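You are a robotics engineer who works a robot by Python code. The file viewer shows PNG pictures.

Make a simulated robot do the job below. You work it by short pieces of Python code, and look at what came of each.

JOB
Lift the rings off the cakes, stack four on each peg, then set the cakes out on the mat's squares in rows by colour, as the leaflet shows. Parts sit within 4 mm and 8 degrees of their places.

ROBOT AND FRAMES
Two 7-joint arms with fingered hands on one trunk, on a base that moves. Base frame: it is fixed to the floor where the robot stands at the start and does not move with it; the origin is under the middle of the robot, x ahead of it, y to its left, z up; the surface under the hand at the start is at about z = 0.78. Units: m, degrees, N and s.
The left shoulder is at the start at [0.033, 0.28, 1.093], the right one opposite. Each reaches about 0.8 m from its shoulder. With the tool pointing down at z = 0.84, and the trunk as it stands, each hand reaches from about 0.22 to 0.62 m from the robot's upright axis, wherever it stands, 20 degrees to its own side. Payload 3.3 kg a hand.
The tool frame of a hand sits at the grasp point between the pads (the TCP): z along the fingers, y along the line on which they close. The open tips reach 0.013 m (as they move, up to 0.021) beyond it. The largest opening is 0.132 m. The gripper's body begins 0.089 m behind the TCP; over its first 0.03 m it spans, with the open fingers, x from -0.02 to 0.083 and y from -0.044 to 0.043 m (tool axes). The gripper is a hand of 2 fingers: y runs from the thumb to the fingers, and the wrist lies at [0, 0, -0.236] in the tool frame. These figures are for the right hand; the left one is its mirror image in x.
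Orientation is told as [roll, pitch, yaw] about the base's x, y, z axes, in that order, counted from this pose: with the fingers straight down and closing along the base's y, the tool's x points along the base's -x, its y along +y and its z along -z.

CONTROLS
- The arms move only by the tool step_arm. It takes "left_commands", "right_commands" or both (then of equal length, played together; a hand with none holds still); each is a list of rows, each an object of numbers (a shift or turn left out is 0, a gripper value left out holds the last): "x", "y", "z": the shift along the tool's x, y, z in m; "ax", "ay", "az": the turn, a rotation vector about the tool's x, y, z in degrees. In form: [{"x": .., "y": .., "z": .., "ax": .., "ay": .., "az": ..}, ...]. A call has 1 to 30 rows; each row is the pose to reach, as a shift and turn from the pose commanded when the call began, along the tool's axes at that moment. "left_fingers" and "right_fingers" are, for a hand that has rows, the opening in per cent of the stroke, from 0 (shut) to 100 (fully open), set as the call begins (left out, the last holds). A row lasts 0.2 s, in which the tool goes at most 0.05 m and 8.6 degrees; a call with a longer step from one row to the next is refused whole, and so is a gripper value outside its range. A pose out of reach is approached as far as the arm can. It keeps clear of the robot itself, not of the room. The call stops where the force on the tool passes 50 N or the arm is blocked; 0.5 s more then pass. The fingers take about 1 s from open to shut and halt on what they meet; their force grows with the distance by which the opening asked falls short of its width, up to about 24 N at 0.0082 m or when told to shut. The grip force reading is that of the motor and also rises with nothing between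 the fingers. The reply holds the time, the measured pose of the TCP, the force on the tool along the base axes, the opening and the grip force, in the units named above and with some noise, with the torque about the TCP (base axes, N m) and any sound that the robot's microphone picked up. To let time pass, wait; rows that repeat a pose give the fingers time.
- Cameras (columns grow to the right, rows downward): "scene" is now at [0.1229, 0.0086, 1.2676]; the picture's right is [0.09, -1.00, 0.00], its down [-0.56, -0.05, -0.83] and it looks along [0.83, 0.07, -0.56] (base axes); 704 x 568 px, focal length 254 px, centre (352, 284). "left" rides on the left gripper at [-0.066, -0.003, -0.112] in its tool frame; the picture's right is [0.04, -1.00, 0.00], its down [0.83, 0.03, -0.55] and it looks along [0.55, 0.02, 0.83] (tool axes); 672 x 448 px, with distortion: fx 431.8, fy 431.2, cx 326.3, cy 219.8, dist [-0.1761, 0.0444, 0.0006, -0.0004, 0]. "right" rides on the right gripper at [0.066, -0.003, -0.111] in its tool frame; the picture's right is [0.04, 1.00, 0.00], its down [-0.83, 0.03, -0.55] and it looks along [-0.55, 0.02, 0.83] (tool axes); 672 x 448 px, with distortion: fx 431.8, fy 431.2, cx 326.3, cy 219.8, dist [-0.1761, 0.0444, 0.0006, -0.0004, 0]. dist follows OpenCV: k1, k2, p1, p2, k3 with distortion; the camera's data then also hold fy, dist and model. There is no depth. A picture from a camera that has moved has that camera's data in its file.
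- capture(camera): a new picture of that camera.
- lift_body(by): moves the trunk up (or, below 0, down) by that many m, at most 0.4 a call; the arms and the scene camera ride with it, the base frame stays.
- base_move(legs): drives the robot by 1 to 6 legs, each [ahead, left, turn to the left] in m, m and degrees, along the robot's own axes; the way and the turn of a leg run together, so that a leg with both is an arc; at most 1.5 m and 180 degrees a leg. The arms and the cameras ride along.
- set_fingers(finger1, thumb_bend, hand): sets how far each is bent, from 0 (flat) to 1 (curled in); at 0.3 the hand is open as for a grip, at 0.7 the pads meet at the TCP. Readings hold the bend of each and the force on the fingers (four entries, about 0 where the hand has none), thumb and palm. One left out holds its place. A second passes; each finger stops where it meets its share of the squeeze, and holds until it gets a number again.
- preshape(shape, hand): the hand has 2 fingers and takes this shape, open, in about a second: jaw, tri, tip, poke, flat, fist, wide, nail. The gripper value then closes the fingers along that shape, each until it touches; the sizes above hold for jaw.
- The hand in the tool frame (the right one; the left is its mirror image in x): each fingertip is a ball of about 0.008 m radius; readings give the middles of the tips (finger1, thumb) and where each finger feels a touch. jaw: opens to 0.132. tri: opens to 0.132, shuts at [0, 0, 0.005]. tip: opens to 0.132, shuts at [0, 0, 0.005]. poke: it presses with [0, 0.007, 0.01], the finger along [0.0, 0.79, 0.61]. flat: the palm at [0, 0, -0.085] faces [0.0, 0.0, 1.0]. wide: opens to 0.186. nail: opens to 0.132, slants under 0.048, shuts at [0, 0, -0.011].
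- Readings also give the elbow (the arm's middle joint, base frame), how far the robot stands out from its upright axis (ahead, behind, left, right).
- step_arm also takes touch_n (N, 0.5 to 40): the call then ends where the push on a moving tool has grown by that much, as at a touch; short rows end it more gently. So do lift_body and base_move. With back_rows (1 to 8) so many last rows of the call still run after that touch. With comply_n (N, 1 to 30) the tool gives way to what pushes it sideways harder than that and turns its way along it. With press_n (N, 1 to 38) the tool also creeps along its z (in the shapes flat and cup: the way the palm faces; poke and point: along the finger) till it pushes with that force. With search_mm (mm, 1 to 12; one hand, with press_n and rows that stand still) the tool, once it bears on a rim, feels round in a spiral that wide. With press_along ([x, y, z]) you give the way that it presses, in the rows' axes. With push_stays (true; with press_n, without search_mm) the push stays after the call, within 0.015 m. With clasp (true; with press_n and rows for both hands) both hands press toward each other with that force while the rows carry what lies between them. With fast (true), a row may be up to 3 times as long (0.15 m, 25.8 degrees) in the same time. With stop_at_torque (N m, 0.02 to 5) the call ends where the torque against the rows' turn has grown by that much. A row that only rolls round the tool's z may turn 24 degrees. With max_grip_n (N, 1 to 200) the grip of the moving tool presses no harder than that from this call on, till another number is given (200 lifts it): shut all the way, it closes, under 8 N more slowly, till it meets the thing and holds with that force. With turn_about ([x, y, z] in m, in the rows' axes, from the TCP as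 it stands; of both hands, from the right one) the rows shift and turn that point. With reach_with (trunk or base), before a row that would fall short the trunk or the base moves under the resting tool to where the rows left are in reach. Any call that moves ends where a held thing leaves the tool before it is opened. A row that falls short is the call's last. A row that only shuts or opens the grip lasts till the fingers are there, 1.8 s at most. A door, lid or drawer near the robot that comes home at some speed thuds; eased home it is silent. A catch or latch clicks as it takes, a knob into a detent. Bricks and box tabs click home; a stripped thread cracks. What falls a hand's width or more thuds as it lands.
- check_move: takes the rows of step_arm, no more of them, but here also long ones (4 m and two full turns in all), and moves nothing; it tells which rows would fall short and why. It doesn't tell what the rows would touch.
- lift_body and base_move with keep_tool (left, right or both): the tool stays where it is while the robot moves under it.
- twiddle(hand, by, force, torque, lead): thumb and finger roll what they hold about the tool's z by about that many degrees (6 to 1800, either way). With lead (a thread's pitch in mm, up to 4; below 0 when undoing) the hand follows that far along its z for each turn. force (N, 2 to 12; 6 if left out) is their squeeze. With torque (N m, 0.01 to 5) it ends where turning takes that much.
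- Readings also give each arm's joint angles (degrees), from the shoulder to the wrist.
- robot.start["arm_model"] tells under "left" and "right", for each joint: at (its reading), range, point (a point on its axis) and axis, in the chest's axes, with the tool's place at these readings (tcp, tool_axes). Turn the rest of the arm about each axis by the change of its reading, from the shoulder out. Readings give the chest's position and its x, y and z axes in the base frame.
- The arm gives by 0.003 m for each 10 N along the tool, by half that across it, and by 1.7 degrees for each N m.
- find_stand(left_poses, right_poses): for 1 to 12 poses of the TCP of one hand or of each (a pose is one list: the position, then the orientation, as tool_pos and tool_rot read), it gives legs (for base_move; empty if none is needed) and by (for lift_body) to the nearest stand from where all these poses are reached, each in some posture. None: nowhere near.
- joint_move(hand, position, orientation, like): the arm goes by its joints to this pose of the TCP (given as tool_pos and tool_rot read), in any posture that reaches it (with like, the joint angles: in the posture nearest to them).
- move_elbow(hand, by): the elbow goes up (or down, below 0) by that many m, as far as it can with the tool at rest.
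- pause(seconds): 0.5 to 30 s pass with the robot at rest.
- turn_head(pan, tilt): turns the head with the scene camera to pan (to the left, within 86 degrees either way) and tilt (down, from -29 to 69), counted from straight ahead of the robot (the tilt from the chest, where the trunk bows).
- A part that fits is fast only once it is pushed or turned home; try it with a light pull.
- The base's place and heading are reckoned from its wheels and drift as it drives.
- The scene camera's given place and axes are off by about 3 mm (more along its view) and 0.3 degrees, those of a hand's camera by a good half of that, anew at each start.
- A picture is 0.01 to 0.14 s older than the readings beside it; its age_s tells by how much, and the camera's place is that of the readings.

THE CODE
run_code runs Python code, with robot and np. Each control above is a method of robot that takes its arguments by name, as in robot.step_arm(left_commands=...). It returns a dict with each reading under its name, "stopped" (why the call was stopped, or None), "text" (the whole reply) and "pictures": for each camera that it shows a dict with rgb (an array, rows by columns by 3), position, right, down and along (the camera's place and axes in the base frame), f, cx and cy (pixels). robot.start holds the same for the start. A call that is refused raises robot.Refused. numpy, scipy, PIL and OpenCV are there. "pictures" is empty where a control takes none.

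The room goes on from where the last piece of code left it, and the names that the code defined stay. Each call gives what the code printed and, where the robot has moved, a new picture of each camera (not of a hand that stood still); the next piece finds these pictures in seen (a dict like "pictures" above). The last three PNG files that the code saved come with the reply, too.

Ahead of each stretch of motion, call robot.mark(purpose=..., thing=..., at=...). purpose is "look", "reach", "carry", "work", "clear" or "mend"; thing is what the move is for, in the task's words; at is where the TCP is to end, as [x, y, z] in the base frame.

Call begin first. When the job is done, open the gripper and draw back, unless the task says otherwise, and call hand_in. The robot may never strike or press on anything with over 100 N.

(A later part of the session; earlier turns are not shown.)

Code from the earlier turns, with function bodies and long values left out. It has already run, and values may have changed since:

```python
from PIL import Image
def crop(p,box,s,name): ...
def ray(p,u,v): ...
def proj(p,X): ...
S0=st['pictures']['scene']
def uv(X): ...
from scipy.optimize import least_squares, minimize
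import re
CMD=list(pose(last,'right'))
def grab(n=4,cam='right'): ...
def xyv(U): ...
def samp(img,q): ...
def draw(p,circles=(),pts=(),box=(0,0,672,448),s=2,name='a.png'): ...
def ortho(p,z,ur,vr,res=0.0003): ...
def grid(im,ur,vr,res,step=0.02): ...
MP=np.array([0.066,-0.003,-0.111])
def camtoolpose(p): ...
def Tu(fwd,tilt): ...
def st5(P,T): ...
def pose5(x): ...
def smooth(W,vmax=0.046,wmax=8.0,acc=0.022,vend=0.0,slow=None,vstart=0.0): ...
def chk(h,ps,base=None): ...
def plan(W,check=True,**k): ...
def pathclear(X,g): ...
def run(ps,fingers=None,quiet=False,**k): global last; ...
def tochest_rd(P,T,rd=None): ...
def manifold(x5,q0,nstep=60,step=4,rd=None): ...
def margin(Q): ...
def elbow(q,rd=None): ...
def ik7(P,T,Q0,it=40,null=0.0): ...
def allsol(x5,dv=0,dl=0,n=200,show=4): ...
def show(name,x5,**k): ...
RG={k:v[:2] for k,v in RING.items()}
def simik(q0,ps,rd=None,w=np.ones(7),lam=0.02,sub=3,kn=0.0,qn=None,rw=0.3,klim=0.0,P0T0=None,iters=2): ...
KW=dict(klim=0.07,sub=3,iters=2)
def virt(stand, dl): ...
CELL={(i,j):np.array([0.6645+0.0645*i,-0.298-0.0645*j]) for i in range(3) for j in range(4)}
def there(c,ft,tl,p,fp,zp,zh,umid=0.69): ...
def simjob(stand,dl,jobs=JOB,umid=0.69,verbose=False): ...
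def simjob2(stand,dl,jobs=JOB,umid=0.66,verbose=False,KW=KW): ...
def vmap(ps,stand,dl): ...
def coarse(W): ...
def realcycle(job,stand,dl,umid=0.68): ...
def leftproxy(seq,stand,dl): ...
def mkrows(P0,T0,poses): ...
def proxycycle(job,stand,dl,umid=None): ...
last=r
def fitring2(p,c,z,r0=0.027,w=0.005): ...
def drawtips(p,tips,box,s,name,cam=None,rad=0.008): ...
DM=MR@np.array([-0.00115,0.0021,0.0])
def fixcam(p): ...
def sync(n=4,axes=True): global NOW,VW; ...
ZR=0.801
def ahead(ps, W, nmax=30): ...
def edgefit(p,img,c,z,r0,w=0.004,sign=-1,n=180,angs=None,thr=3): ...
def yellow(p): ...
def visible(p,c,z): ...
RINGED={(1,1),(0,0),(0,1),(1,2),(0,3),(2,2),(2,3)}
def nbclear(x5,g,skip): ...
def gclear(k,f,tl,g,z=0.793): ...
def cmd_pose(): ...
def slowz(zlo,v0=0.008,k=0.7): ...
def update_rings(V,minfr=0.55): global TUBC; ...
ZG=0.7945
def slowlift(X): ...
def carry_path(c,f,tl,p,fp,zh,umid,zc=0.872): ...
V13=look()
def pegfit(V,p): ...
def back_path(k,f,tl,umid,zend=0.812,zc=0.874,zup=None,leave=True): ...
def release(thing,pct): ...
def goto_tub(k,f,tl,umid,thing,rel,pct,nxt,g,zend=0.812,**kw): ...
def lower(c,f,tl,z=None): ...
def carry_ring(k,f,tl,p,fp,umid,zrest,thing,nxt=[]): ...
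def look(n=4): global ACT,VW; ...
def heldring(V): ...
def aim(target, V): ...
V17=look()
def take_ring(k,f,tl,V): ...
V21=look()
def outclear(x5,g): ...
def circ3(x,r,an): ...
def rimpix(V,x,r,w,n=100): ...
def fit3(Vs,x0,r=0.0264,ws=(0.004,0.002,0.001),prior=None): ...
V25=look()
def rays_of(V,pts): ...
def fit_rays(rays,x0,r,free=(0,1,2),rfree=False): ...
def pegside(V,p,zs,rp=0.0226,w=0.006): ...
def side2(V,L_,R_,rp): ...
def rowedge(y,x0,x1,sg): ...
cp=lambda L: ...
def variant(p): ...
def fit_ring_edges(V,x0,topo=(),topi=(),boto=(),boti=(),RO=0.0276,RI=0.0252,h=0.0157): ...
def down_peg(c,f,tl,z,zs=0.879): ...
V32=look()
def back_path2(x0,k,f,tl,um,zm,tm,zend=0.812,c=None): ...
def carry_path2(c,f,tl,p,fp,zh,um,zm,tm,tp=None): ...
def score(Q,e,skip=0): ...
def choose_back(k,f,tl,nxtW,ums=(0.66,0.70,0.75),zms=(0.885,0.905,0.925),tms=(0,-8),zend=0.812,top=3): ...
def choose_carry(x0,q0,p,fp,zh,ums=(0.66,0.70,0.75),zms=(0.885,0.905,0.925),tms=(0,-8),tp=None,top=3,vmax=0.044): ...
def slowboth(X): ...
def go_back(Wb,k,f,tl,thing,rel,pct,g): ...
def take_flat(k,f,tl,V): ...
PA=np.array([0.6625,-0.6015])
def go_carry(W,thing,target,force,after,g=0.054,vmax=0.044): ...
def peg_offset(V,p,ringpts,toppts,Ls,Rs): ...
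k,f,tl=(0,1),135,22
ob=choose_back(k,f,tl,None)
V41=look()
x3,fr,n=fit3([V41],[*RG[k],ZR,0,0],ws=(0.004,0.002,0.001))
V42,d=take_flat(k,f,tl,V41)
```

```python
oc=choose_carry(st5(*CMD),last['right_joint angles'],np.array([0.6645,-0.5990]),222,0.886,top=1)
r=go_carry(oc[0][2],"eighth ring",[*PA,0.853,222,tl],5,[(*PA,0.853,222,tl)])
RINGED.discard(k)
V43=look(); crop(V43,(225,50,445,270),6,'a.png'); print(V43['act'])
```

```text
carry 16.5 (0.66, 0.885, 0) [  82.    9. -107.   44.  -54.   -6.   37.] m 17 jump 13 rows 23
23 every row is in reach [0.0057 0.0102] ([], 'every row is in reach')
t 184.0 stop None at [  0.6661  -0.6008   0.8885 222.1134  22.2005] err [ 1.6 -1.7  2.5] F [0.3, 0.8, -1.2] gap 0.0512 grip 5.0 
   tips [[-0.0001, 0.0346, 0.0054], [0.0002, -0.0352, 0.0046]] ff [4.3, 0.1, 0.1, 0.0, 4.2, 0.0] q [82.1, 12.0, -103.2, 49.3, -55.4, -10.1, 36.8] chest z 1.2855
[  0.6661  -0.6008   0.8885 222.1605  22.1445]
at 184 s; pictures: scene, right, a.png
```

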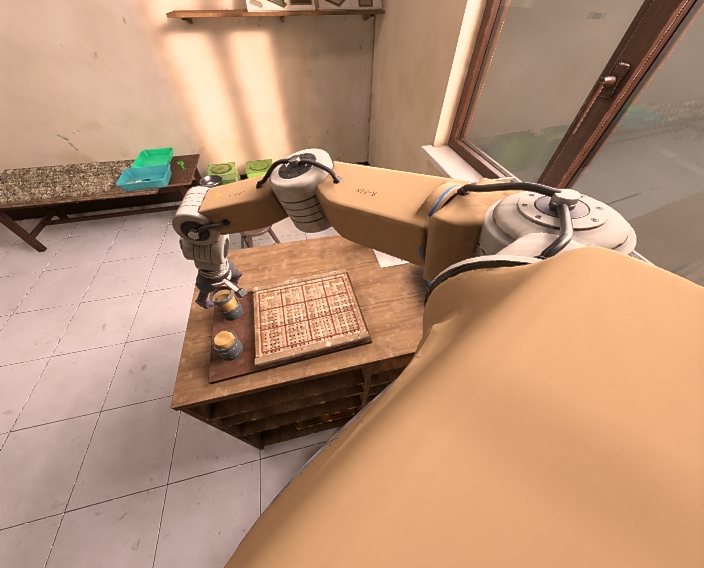

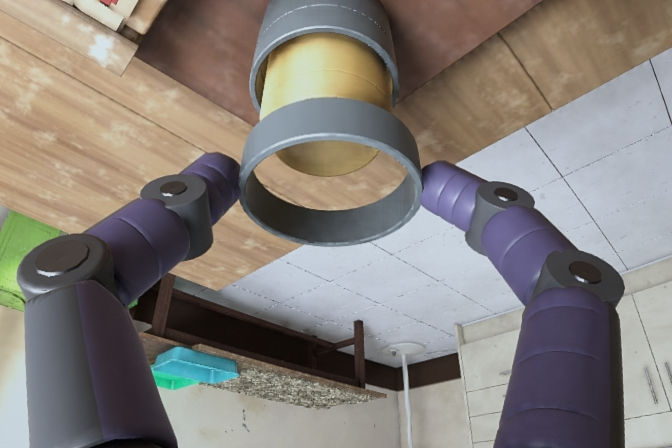

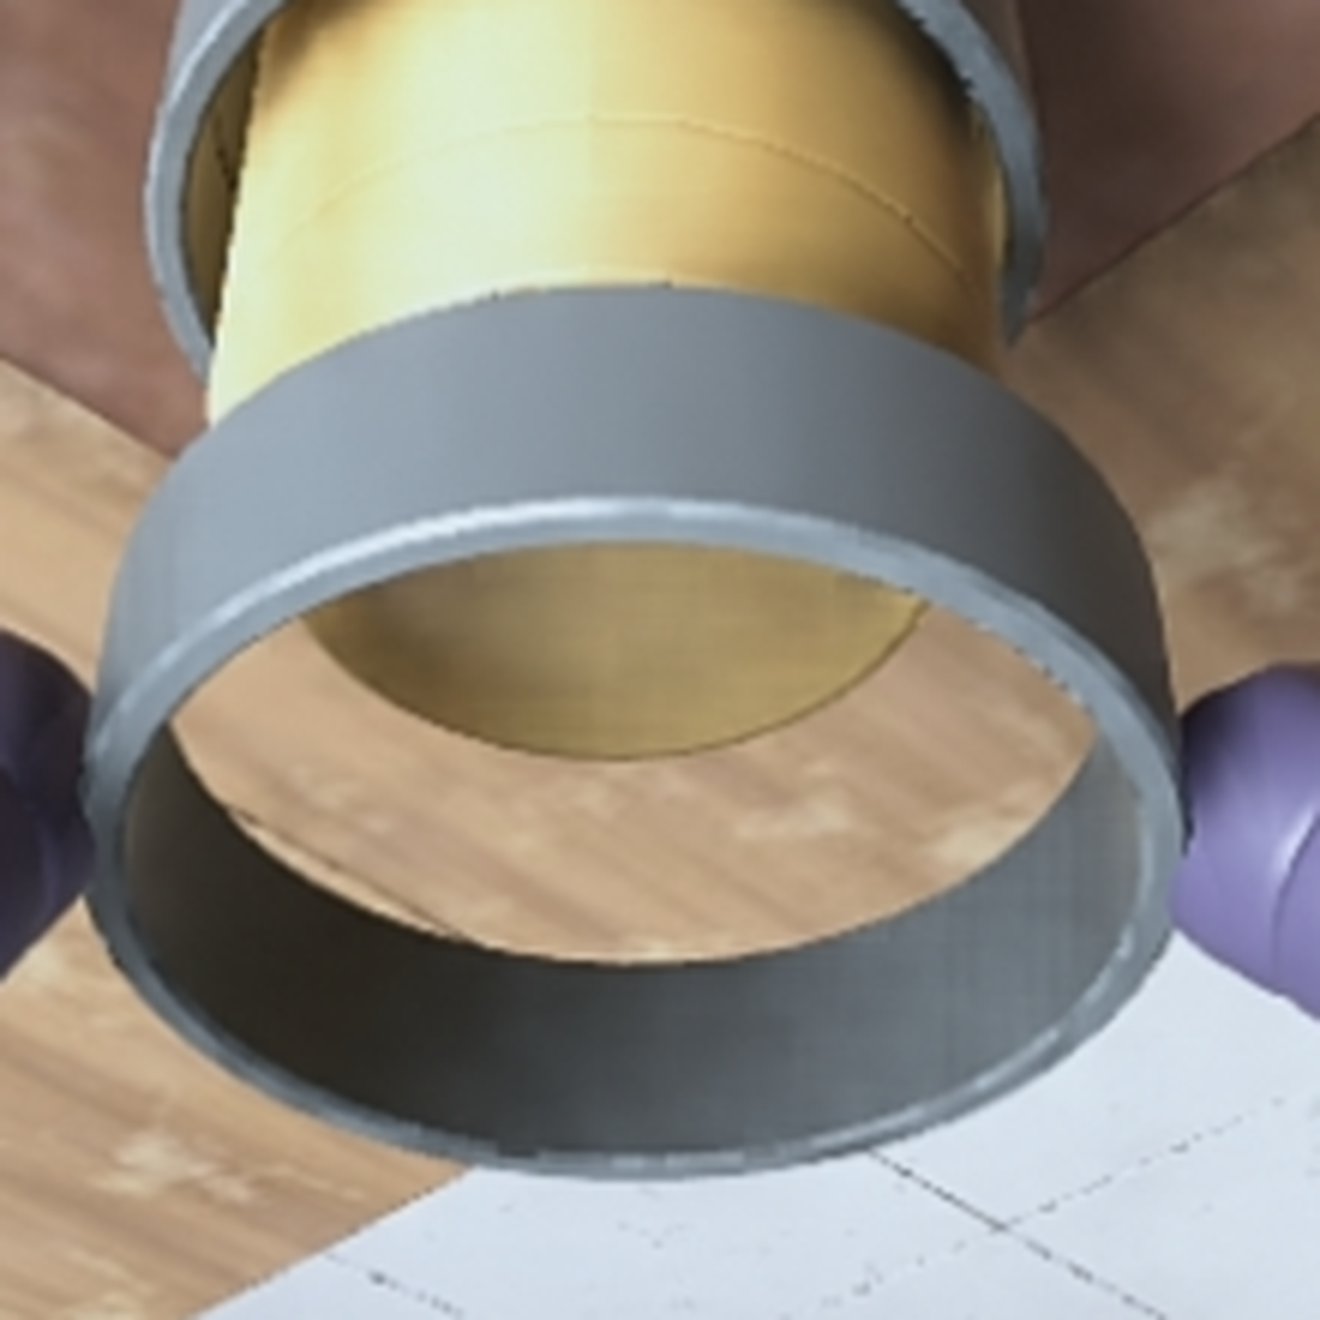

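```python
ringpts=dict(topo=[(650,1181),(400,1148),(200,1056),(900,1145),(1100,1028),(640,495),(350,553),(900,535)],
             topi=[(640,541),(400,575),(200,693),(900,585),(1080,707)],
             boto=[(640,283),(400,320),(230,413),(900,327),(1060,426)],
             boti=[(640,965),(400,924),(230,815),(880,923),(1040,808)])
d,rg=peg_offset(V43,PA,ringpts,[(320,640),(400,705),(500,746),(620,761),(760,735),(860,680),(915,620)],[(255,70),(235,220),(212,380)],[(980,130),(995,240),(1003,340)])
c=aim(V43['act'][:2]+d,V43);print(c)
```

```text
ring (array([ 0.6646, -0.6025,  0.8932,  0.0405,  0.0235]), np.float64(0.0003990201534251857)) in hand [-1.6 -1.7  4.7] top [ 0.6614 -0.6031  0.8651] sides [ 0.6642 -0.6004] shift [-1.6  0.8]
[ 0.6638 -0.5991]
at 184 s; pictures: none, as the robot has not moved
```

```python
c=np.array([0.6639,-0.5993])
X,ps,bad,t=down_peg(c,222,tl,0.853,0.881);assert not bad
robot.mark(purpose="carry",thing="eighth ring",at=list(pose5([*c,0.853,222,tl])[0]))
r=run(ps)
V44=look(); crop(V44,(200,20,470,290),4,'a.png'); print(V44['act'])
```

```text
t 186.2 stop None at [  0.6653  -0.5997   0.852  222.0756  22.2002] err [ 1.4 -0.3 -1. ] F [-0.2, -0.5, -1.1] gap 0.0512 grip 5.1 
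   tips [[-0.0001, 0.0346, 0.0054], [0.0002, -0.0352, 0.0046]] ff [4.3, 0.1, 0.0, 0.1, 4.2, 0.1] q [77.8, 9.6, -104.6, 43.1, -50.7, -9.3, 33.9] chest z 1.2855
[  0.6653  -0.5997   0.852  222.1093  22.2151]
at 186 s; pictures: scene, right, a.png
```

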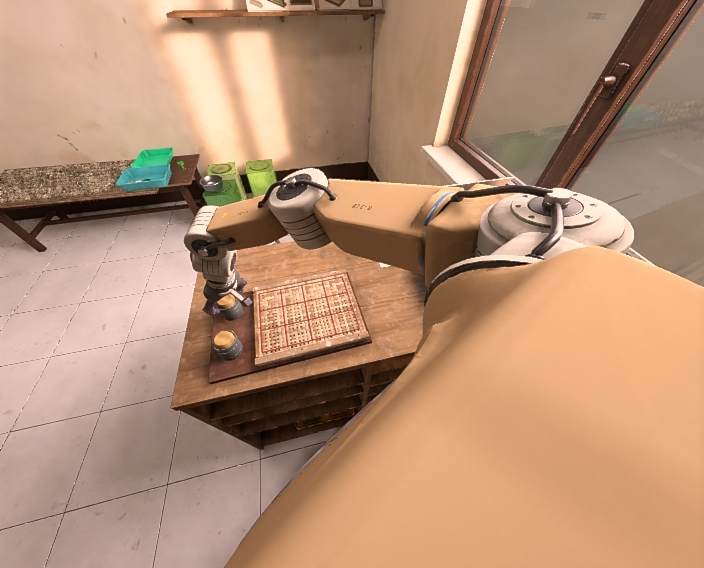

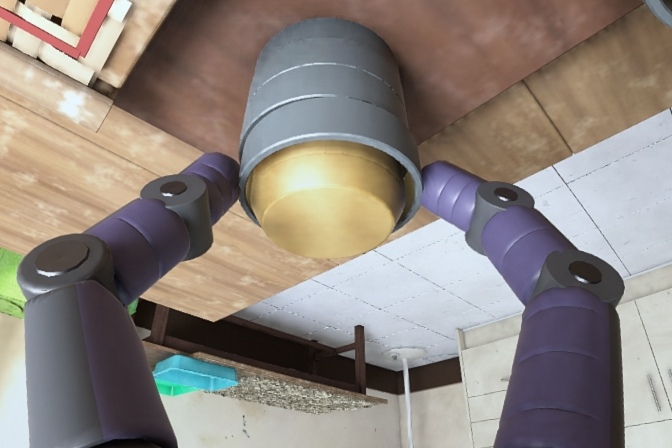

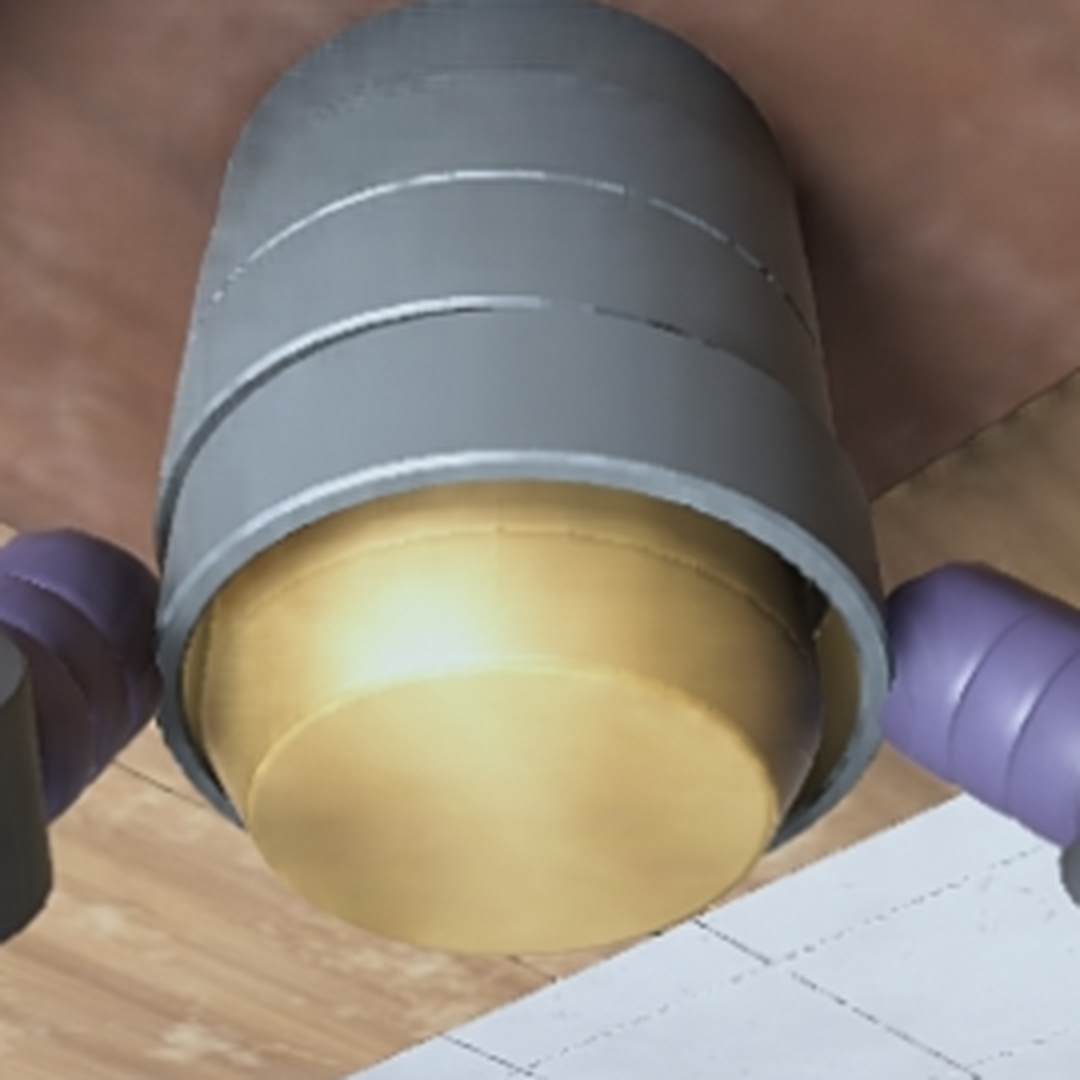

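```python
names=[n for n in globals() if re.fullmatch(r'V\d+',n)]
names.sort(key=lambda s:int(s[1:]))
for n in names:
    v=globals()[n]
    if isinstance(v,dict) and 'rgb' in v: print(n, v.get('act',None) if 'act' in v else None, uv(v['position']).round(3))
ims=[globals()[n]['rgb'] for n in ['V7','V13','V17','V25','V26','V28']]
Image.fromarray(np.vstack([np.hstack(ims[:2]),np.hstack(ims[2:4]),np.hstack(ims[4:])])).save('a.png')
S5=grab(16,'scene'); crop(S5,(195,255,385,385),7,'b.png')
```

```text
V1 None [ 0.836 -0.045  1.035]
V2 None [ 0.847 -0.007  0.973]
V3 None [ 0.843 -0.01   0.971]
V4 None [0.803 0.045 0.946]
V5 None [0.802 0.048 0.927]
V6 None [0.8   0.047 0.972]
V7 None [ 0.799 -0.602  1.03 ]
V8 None [ 0.793 -0.6    1.017]
V9 None [ 0.791 -0.602  0.973]
V10 None [ 0.791 -0.599  0.941]
V11 None [0.827 0.19  0.944]
V12 None [0.824 0.191 0.925]
V13 None [ 0.797 -0.616  1.018]
V14 None [ 0.798 -0.617  0.955]
V15 None [0.817 0.247 0.946]
V16 None [0.816 0.249 0.928]
V17 [  0.7853  -0.6017   0.8867 111.8216 -27.0798] [ 0.791 -0.604  1.02 ]
V18 [  0.7881  -0.6007   0.8389 111.9688 -27.1806] [ 0.793 -0.602  0.972]
V19 [  0.7383   0.1198   0.8115 128.8034 -10.1035] [0.768 0.089 0.938]
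V20 [  0.7381   0.1168   0.793  128.7692 -10.1218] [0.768 0.086 0.92 ]
V21 [  0.7664  -0.1713   0.88   123.9499 -10.1692] [ 0.793 -0.204  1.007]
V22 [  0.5875  -0.0645   0.8147 134.771   19.891 ] [ 0.661 -0.133  0.903]
V23 [  0.5888  -0.0644   0.7937 134.8712  19.9419] [ 0.662 -0.133  0.882]
V24 [  0.5989  -0.0784   0.8363 134.8504  19.9544] [ 0.673 -0.147  0.925]
V25 [  0.7892  -0.5977   0.8869 215.0831  15.7621] [ 0.863 -0.54   0.982]
V26 [  0.7873  -0.595    0.8792 214.948   15.7248] [ 0.862 -0.538  0.975]
V27 [  0.7873  -0.5958   0.8552 214.9567  15.7572] [ 0.862 -0.539  0.951]
V28 [  0.788   -0.5959   0.8535 214.9527  15.6716] [ 0.862 -0.539  0.949]
V29 [  0.6661   0.0597   0.8129 219.0997  26.8709] [0.749 0.132 0.888]
V30 [  0.6668   0.065    0.7952 218.9927  26.9927] [0.75  0.138 0.871]
V31 [  0.6641  -0.6032   0.8828 225.0057  27.0376] [ 0.739 -0.522  0.958]
V32 [  0.6631  -0.5989   0.8069 225.0366  27.0795] [ 0.738 -0.518  0.882]
V33 [  0.6884   0.254    0.8135 129.2009  27.0524] [0.761 0.171 0.889]
V34 [  0.689    0.2564   0.7938 129.2325  27.0128] [0.762 0.173 0.869]
V35 [  0.6609  -0.6015   0.8859 221.8747  26.9473] [ 0.74  -0.525  0.961]
V36 [  0.665   -0.5982   0.8241 221.8593  26.9781] [ 0.745 -0.522  0.899]
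V37 [  0.7466   0.1855   0.8122 128.9559  19.697 ] [0.813 0.11  0.901]
V38 [  0.7458   0.1831   0.7944 129.001   19.7019] [0.812 0.108 0.883]
V39 [  0.6617  -0.6003   0.8824 222.0001  19.8909] [ 0.734 -0.53   0.971]
V40 [  0.6656  -0.598    0.8391 221.9847  19.7296] [ 0.737 -0.528  0.928]
V41 [  0.673    0.126    0.8112 135.2568  21.8532] [0.749 0.056 0.896]
V42 [  0.6716   0.1235   0.7942 135.2571  21.83  ] [0.748 0.054 0.879]
V43 [  0.6661  -0.6008   0.8885 222.1605  22.1445] [ 0.74  -0.528  0.973]
V44 [  0.6653  -0.5997   0.852  222.1093  22.2151] [ 0.739 -0.527  0.936]
at 186 s; pictures: a.png, b.png
```

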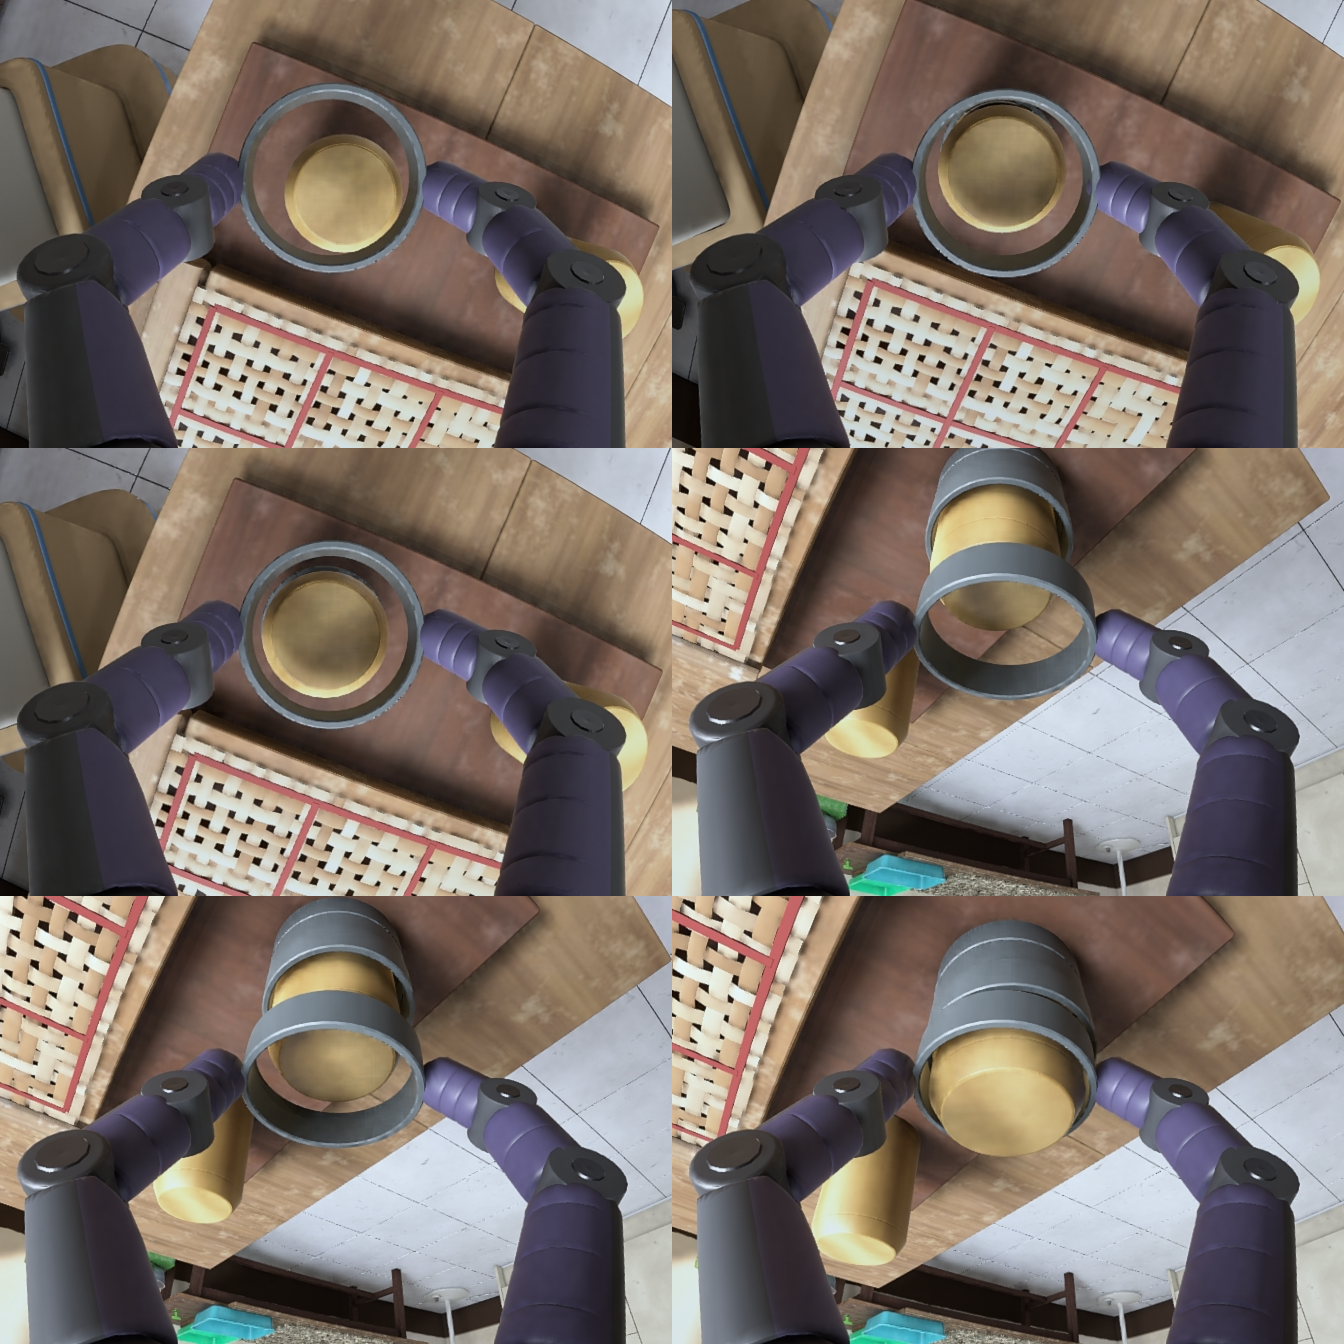

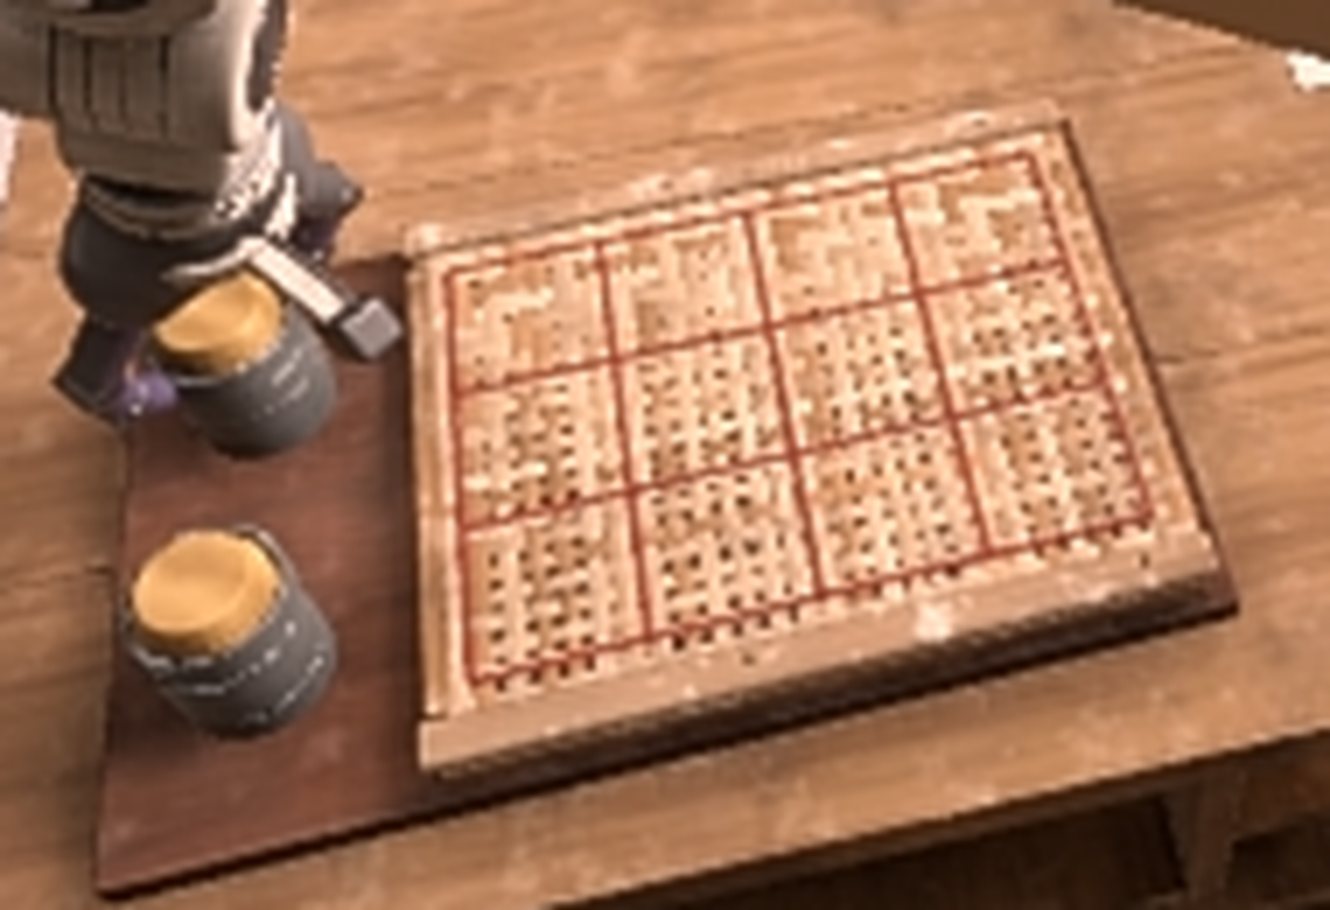

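```python
print(DM,MP,KW)
im=V17['rgb'].astype(float)
print(im[322-0,300-5:300+6].round())
```

```text
[-0.0018 -0.0011 -0.0012] [ 0.066 -0.003 -0.111] {'klim': 0.07, 'sub': 3, 'iters': 2}
[[185. 159. 133.]
 [185. 159. 134.]
 [188. 161. 135.]
 [189. 162. 136.]
 [191. 163. 137.]
 [192. 164. 138.]
 [194. 165. 138.]
 [195. 166. 139.]
 [195. 167. 139.]
 [197. 168. 140.]
 [197. 168. 140.]]
at 186 s; pictures: none, as the robot has not moved
```

```python
def fixcam(V):
    if V.get('fixed'): return V
    q=dict(V);Pc,Tc=camtoolpose(V);q['position']=V['position']+Tc@DM;q['fixed']=True;return q
def g2u(G,a,b):
    # grid coordinates (a along u in cells from the centre, b along v) to table frame; G=(u,v,rot,pitch,z)
    c,s=np.cos(G[2]),np.sin(G[2]);a=np.asarray(a,float)*G[3];b=np.asarray(b,float)*G[3]
    return np.stack([G[0]+c*a-s*b,G[1]+s*a+c*b,np.full(np.shape(a+b),G[4])],-1)
def redness(V):
    im=V['rgb'].astype(float);r_,g_,b_=im.transpose(2,0,1)
    return np.clip((r_-g_-1.2*np.maximum(g_-b_,0))/(r_+15),0,1)*np.clip((r_-45)/25,0,1)
def linepts(V,G,w=0.005,excl=None,thr=0.25):
    rd_=redness(V);out=[];o=np.linspace(-w,w,61)/G[3]
    segs=[(0,a,b) for a in (-1.5,-.5,.5,1.5) for b in np.arange(-2+0.0625,2,0.0625) if 0.11<b%1<0.89]+[(1,a,b) for b in (-2,-1,0,1,2) for a in np.arange(-1.5+0.0625,1.5,0.0625) if 0.11<(a+.5)%1<0.89]
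    for ax,a,b in segs:
        U=g2u(G,a+o*(ax==0),b+o*(ax==1));X=xyv(U);dd=X-V['position'];zz=dd@V['along']
        if (zz<0.02).any() or (np.hypot(dd@V['right'],dd@V['down'])>1.3*zz).any(): continue
        q=proj(V,X);I=samp(rd_,q)
        if np.isnan(I).any(): continue
        if excl is not None and (samp(excl.astype(float),q)>0.1).any(): continue
        m=I.max()
        if m<thr or max(I[:2].max(),I[-2:].max())>0.4*m: continue
        idx=np.where(I>0.5*m)[0]
        if idx[-1]-idx[0]+1!=len(idx): continue
        wd=len(idx)*2*w/60
        if not 0.0015<wd<0.0062: continue
        Wt=np.clip(I-0.3*m,0,0.4*m);qq=(q*Wt[:,None]).sum(0)/Wt.sum();oo,d=ray(V,*qq)
        out.append(np.r_[uv(oo),uv(d),ax,(a if ax==0 else b),qq,wd])
    return np.array(out).reshape(-1,11)
def gridres(G,L,sh=None):
    o=L[:,:3]+(0 if sh is None else sh);P=o+L[:,3:6]*((G[4]-o[:,2])/L[:,5])[:,None];c,s=np.cos(G[2]),np.sin(G[2]);d=P[:,:2]-G[:2]
    return np.where(L[:,6]==0,c*d[:,0]+s*d[:,1],-s*d[:,0]+c*d[:,1])-L[:,7]*G[3]
G=np.array([0.7215,-0.397,np.radians(2),0.063,0.825])
Vs=[fixcam(globals()[n]) for n in ['V7','V8','V9','V10','V13','V14','V17','V18','V25','V26','V27','V28','V21','V40','V44','V36','V32']]
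for w in (0.012,0.007,0.005):
    Ls=[linepts(V,G,w) for V in Vs];L=np.concatenate(Ls);ii=np.concatenate([[i]*len(l) for i,l in enumerate(Ls)]).astype(int)
    def res(x):
        sh=x[5:].reshape(-1,3);return np.r_[gridres(x[:5],L,sh[ii])/0.0005/2,x[5:]/0.0008]
    s=least_squares(res,np.r_[G,np.zeros(3*len(Vs))],loss='soft_l1',x_scale=0.001);G=s.x[:5];print(G,np.degrees(G[2]),[len(l) for l in Ls],np.abs(gridres(G,L,s.x[5:].reshape(-1,3)[ii])).mean(),L[:,10].mean())
print((s.x[5:].reshape(-1,3)*1000).round(1).tolist())
J=s.jac;print(np.sqrt(np.diag(np.linalg.inv(J.T@J)))[:5])
Image.fromarray((np.vstack([redness(V17),redness(V25)])*400).clip(0,255).astype(np.uint8)).save('a.png')
```

```text
[ 0.7173 -0.3863  0.029   0.0664  0.8147] 1.662854203603115 [75, 66, 21, 5, 93, 17, 66, 19, 45, 50, 48, 46, 6, 11, 7, 11, 9] 0.00011372414475569313 0.0038205042016806723
[ 0.7175 -0.3868  0.0289  0.0662  0.8152] 1.6544001027032473 [77, 71, 27, 10, 99, 25, 71, 26, 46, 48, 48, 49, 38, 10, 9, 11, 11] 0.00011015125190567743 0.004097485207100592
[ 0.7175 -0.3868  0.0289  0.0662  0.8152] 1.6552315134550675 [78, 71, 28, 11, 101, 26, 72, 27, 47, 49, 44, 49, 38, 11, 9, 12, 12] 0.00010877807754994935 0.004079562043795621
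[[0.1, -0.2, 0.7], [-0.6, 0.9, 1.5], [0.3, 1.9, 0.4], [0.0, -1.0, -0.5], [0.2, 1.2, -0.6], [0.5, 0.2, -0.1], [-0.0, 1.0, 0.0], [0.0, 0.7, 0.2], [-0.4, -2.0, 0.9], [0.7, -0.1, -0.9], [0.3, -0.1, -1.0], [-0.2, -0.5, -0.3], [-0.9, 0.1, 0.3], [0.0, -0.0, -0.0], [-0.4, -0.6, 0.3], [0.3, -0.8, -0.6], [0.0, -0.2, 0.0]]
[0.0004 0.0004 0.0011 0.0002 0.0005]
at 186 s; pictures: a.png
```

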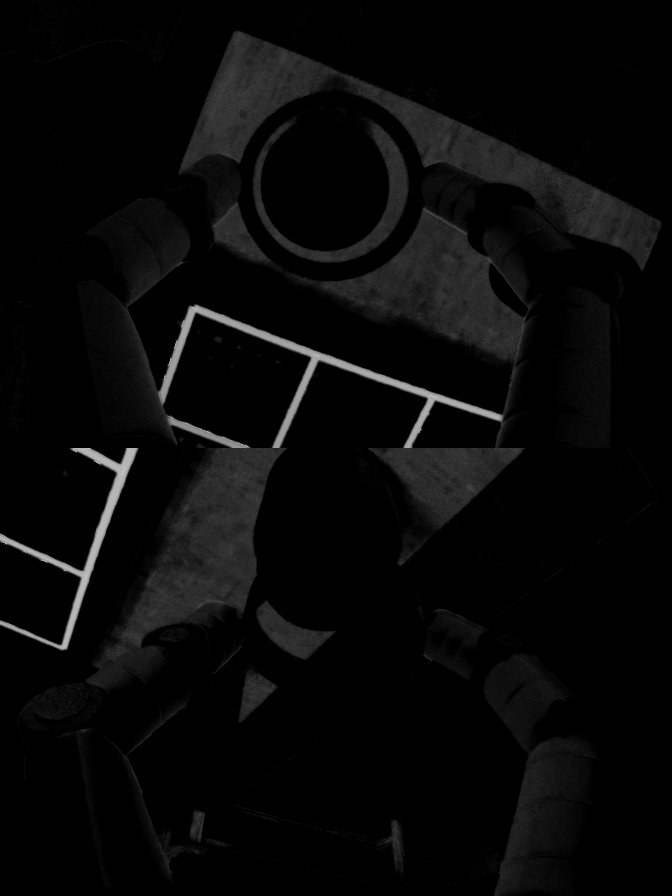

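```python
G0=G.copy()
for i in range(3):
    for j in range(4): CELL[(i,j)]=g2u(G,i-1,1.5-j)[:2]
print({k_:v.round(4).tolist() for k_,v in CELL.items()})
pts=[g2u(G,a,b) for a in (-1.5,-.5,.5,1.5) for b in (-2,-1,0,1,2)]
draw(S5,pts=pts,box=(195,255,385,385),s=7,name='a.png')
ur,vr=(0.58,0.86),(-0.58,-0.22)
o1=ortho(fixcam(V13),G[4],ur,vr,0.0005);o2=ortho(V25,G[4],ur,vr,0.0005);
Image.fromarray(np.hstack([grid(o1,ur,vr,0.0005),grid(o2,ur,vr,0.0005)])).save('b.png')
Image.fromarray(np.hstack([V21['rgb'],V32['rgb']])).save('c.png')
```

```text
{(0, 0): [0.6485, -0.2895], (0, 1): [0.6504, -0.3556], (0, 2): [0.6523, -0.4218], (0, 3): [0.6542, -0.4879], (1, 0): [0.7146, -0.2876], (1, 1): [0.7166, -0.3537], (1, 2): [0.7185, -0.4199], (1, 3): [0.7204, -0.486], (2, 0): [0.7808, -0.2856], (2, 1): [0.7827, -0.3518], (2, 2): [0.7846, -0.418], (2, 3): [0.7865, -0.4841]}
at 186 s; pictures: a.png, b.png, c.png
```

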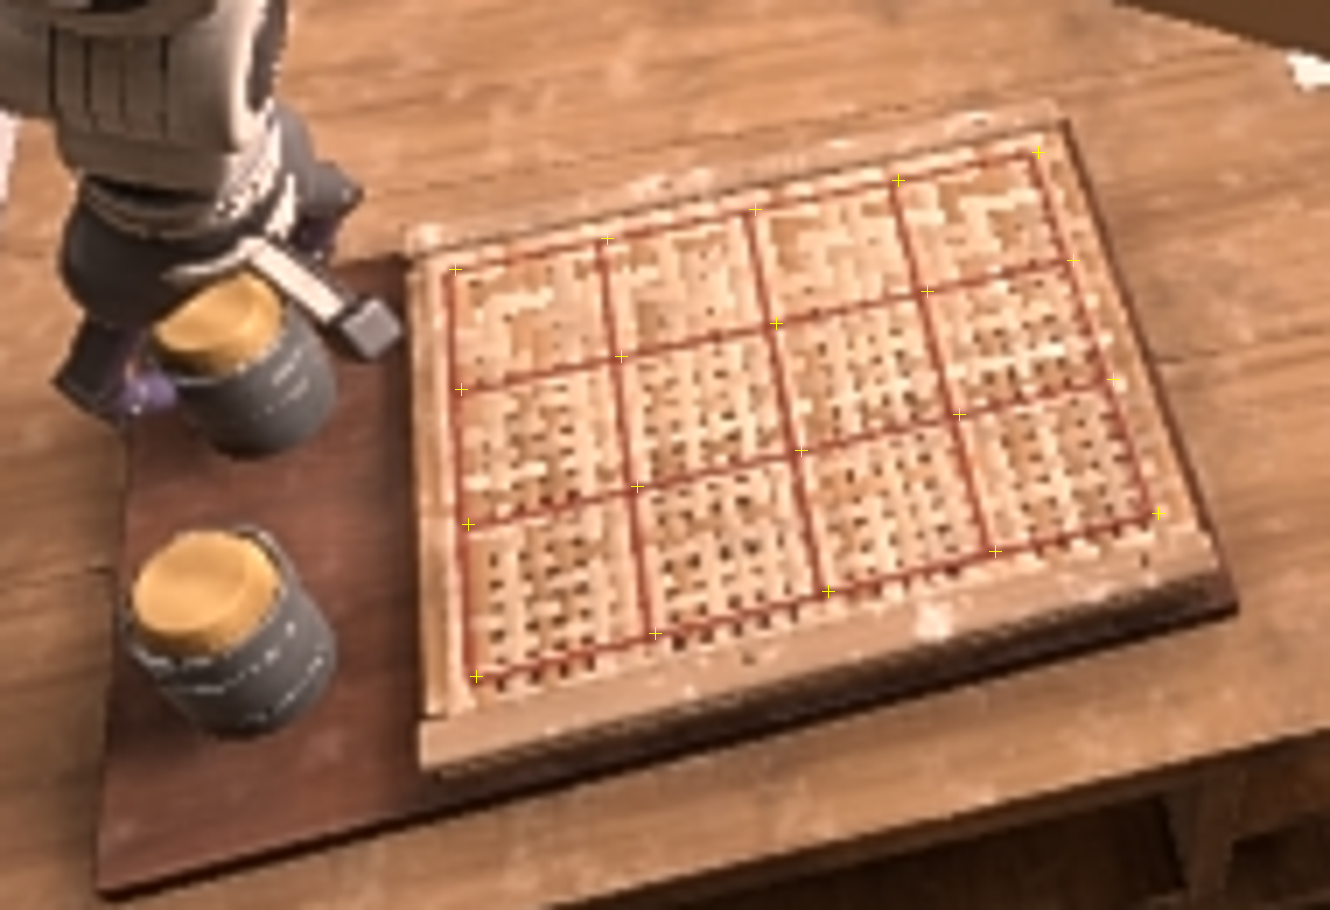

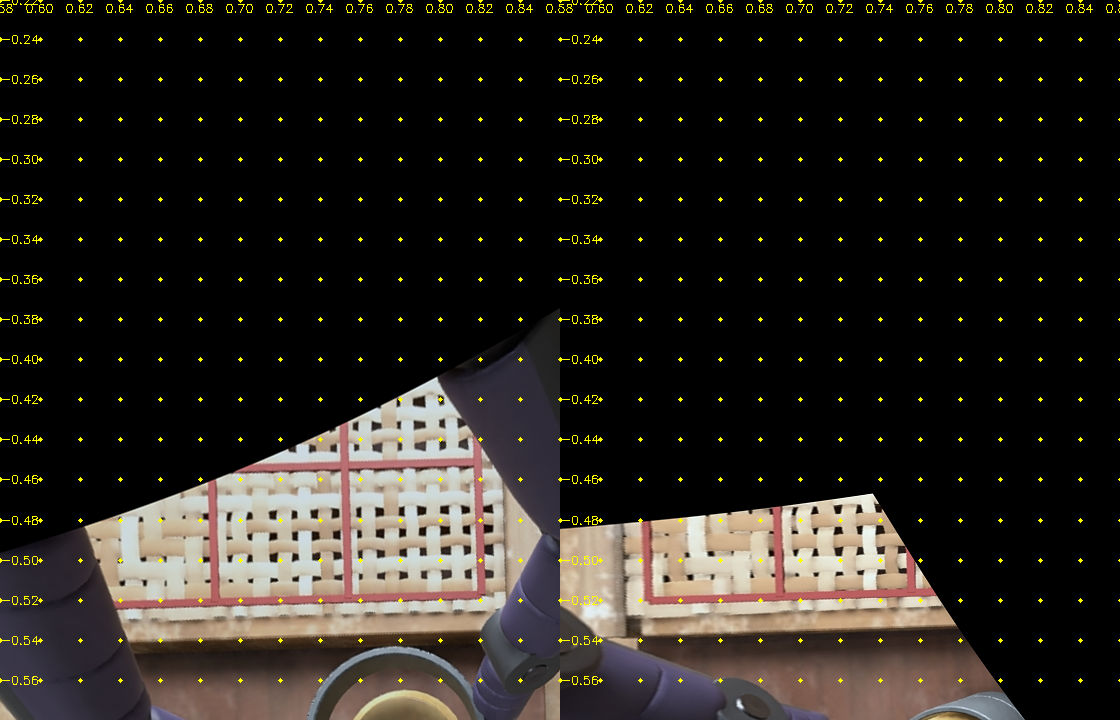

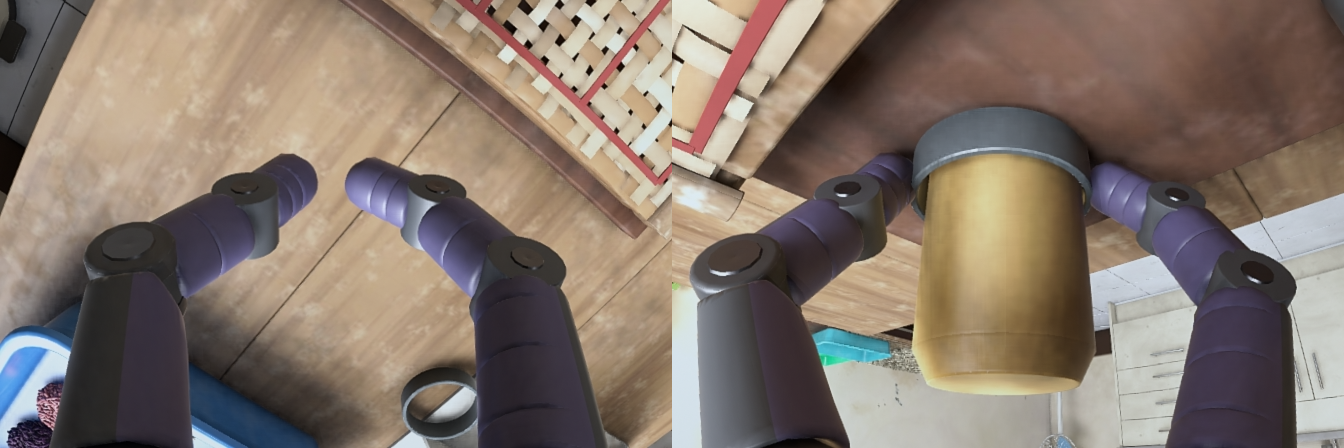

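```python
for n,v in list(globals().items()):
    if isinstance(v,dict) and 'rgb' in v and not re.fullmatch(r'V\d+',n): print(n,v['rgb'].shape,uv(v['position']).round(3),uv(v['along']).round(2))
import glob,os
print([(p_,os.path.getsize(p_)) for p_ in glob.glob('*.png')])
```

```text
S0 (568, 704, 3) [ 0.123 -0.006  1.268] [ 0.83 -0.02 -0.56]
R0 (448, 672, 3) [ 0.317 -0.144  1.212] [ 0.55 -0.04 -0.83]
L0 (448, 672, 3) [0.461 0.101 1.18 ] [-0.55  0.09 -0.83]
v (448, 672, 3) [ 0.739 -0.527  0.936] [-0.6  -0.57 -0.56]
S1 (568, 704, 3) [ 0.075 -0.08   1.261] [ 0.37 -0.69 -0.62]
S2 (568, 704, 3) [ 0.081 -0.805  1.261] [ 0.47 -0.63 -0.62]
R2 (448, 672, 3) [ 0.329 -0.836  1.211] [ 0.55  0.03 -0.83]
L2 (448, 672, 3) [ 0.437 -0.573  1.181] [-0.55  0.01 -0.83]
S3 (568, 704, 3) [ 0.652 -0.947  1.261] [ 0.04  0.79 -0.62]
R3 (448, 672, 3) [ 0.745 -0.734  1.212] [-0.04  0.55 -0.83]
L3 (448, 672, 3) [ 0.478 -0.632  1.18 ] [ 0.   -0.56 -0.83]
S4 (568, 704, 3) [ 1.159 -0.452  1.412] [-0.59  0.39 -0.71]
R4 (448, 672, 3) [ 0.913 -0.397  1.372] [-0.55 -0.03 -0.83]
L4 (448, 672, 3) [ 0.806 -0.663  1.34 ] [ 0.55 -0.01 -0.83]
S4a (568, 704, 3) [ 1.159 -0.452  1.412] [-0.59  0.39 -0.71]
S5 (568, 704, 3) [ 1.157 -0.36   1.437] [-0.62  0.15 -0.77]
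R5 (448, 672, 3) [ 0.997 -0.612  1.372] [-0.23 -0.5  -0.83]
Vt (448, 672, 3) [ 0.065 -0.012 -0.11 ] [-0.55  0.09  0.83]
CT (448, 672, 3) [ 0.063 -0.012 -0.112] [-0.55  0.09  0.83]
VW (448, 672, 3) [ 0.739 -0.527  0.936] [-0.6  -0.57 -0.56]
V (448, 672, 3) [ 0.791 -0.599  0.941] [-0.06  0.09 -0.99]
S6 (568, 704, 3) [ 1.157 -0.355  1.44 ] [-0.62  0.15 -0.77]
S7 (568, 704, 3) [ 1.157 -0.356  1.438] [-0.62  0.15 -0.77]
S8 (568, 704, 3) [ 1.158 -0.355  1.438] [-0.62  0.15 -0.77]
[('a.png', 871959), ('c.png', 696875), ('b.png', 328352)]
at 186 s; pictures: none, as the robot has not moved
```

```python
Image.fromarray(S0['rgb']).save('a.png')
crop(S0,(230,170,480,400),5,'b.png')
```

```text
at 186 s; pictures: a.png, b.png
```

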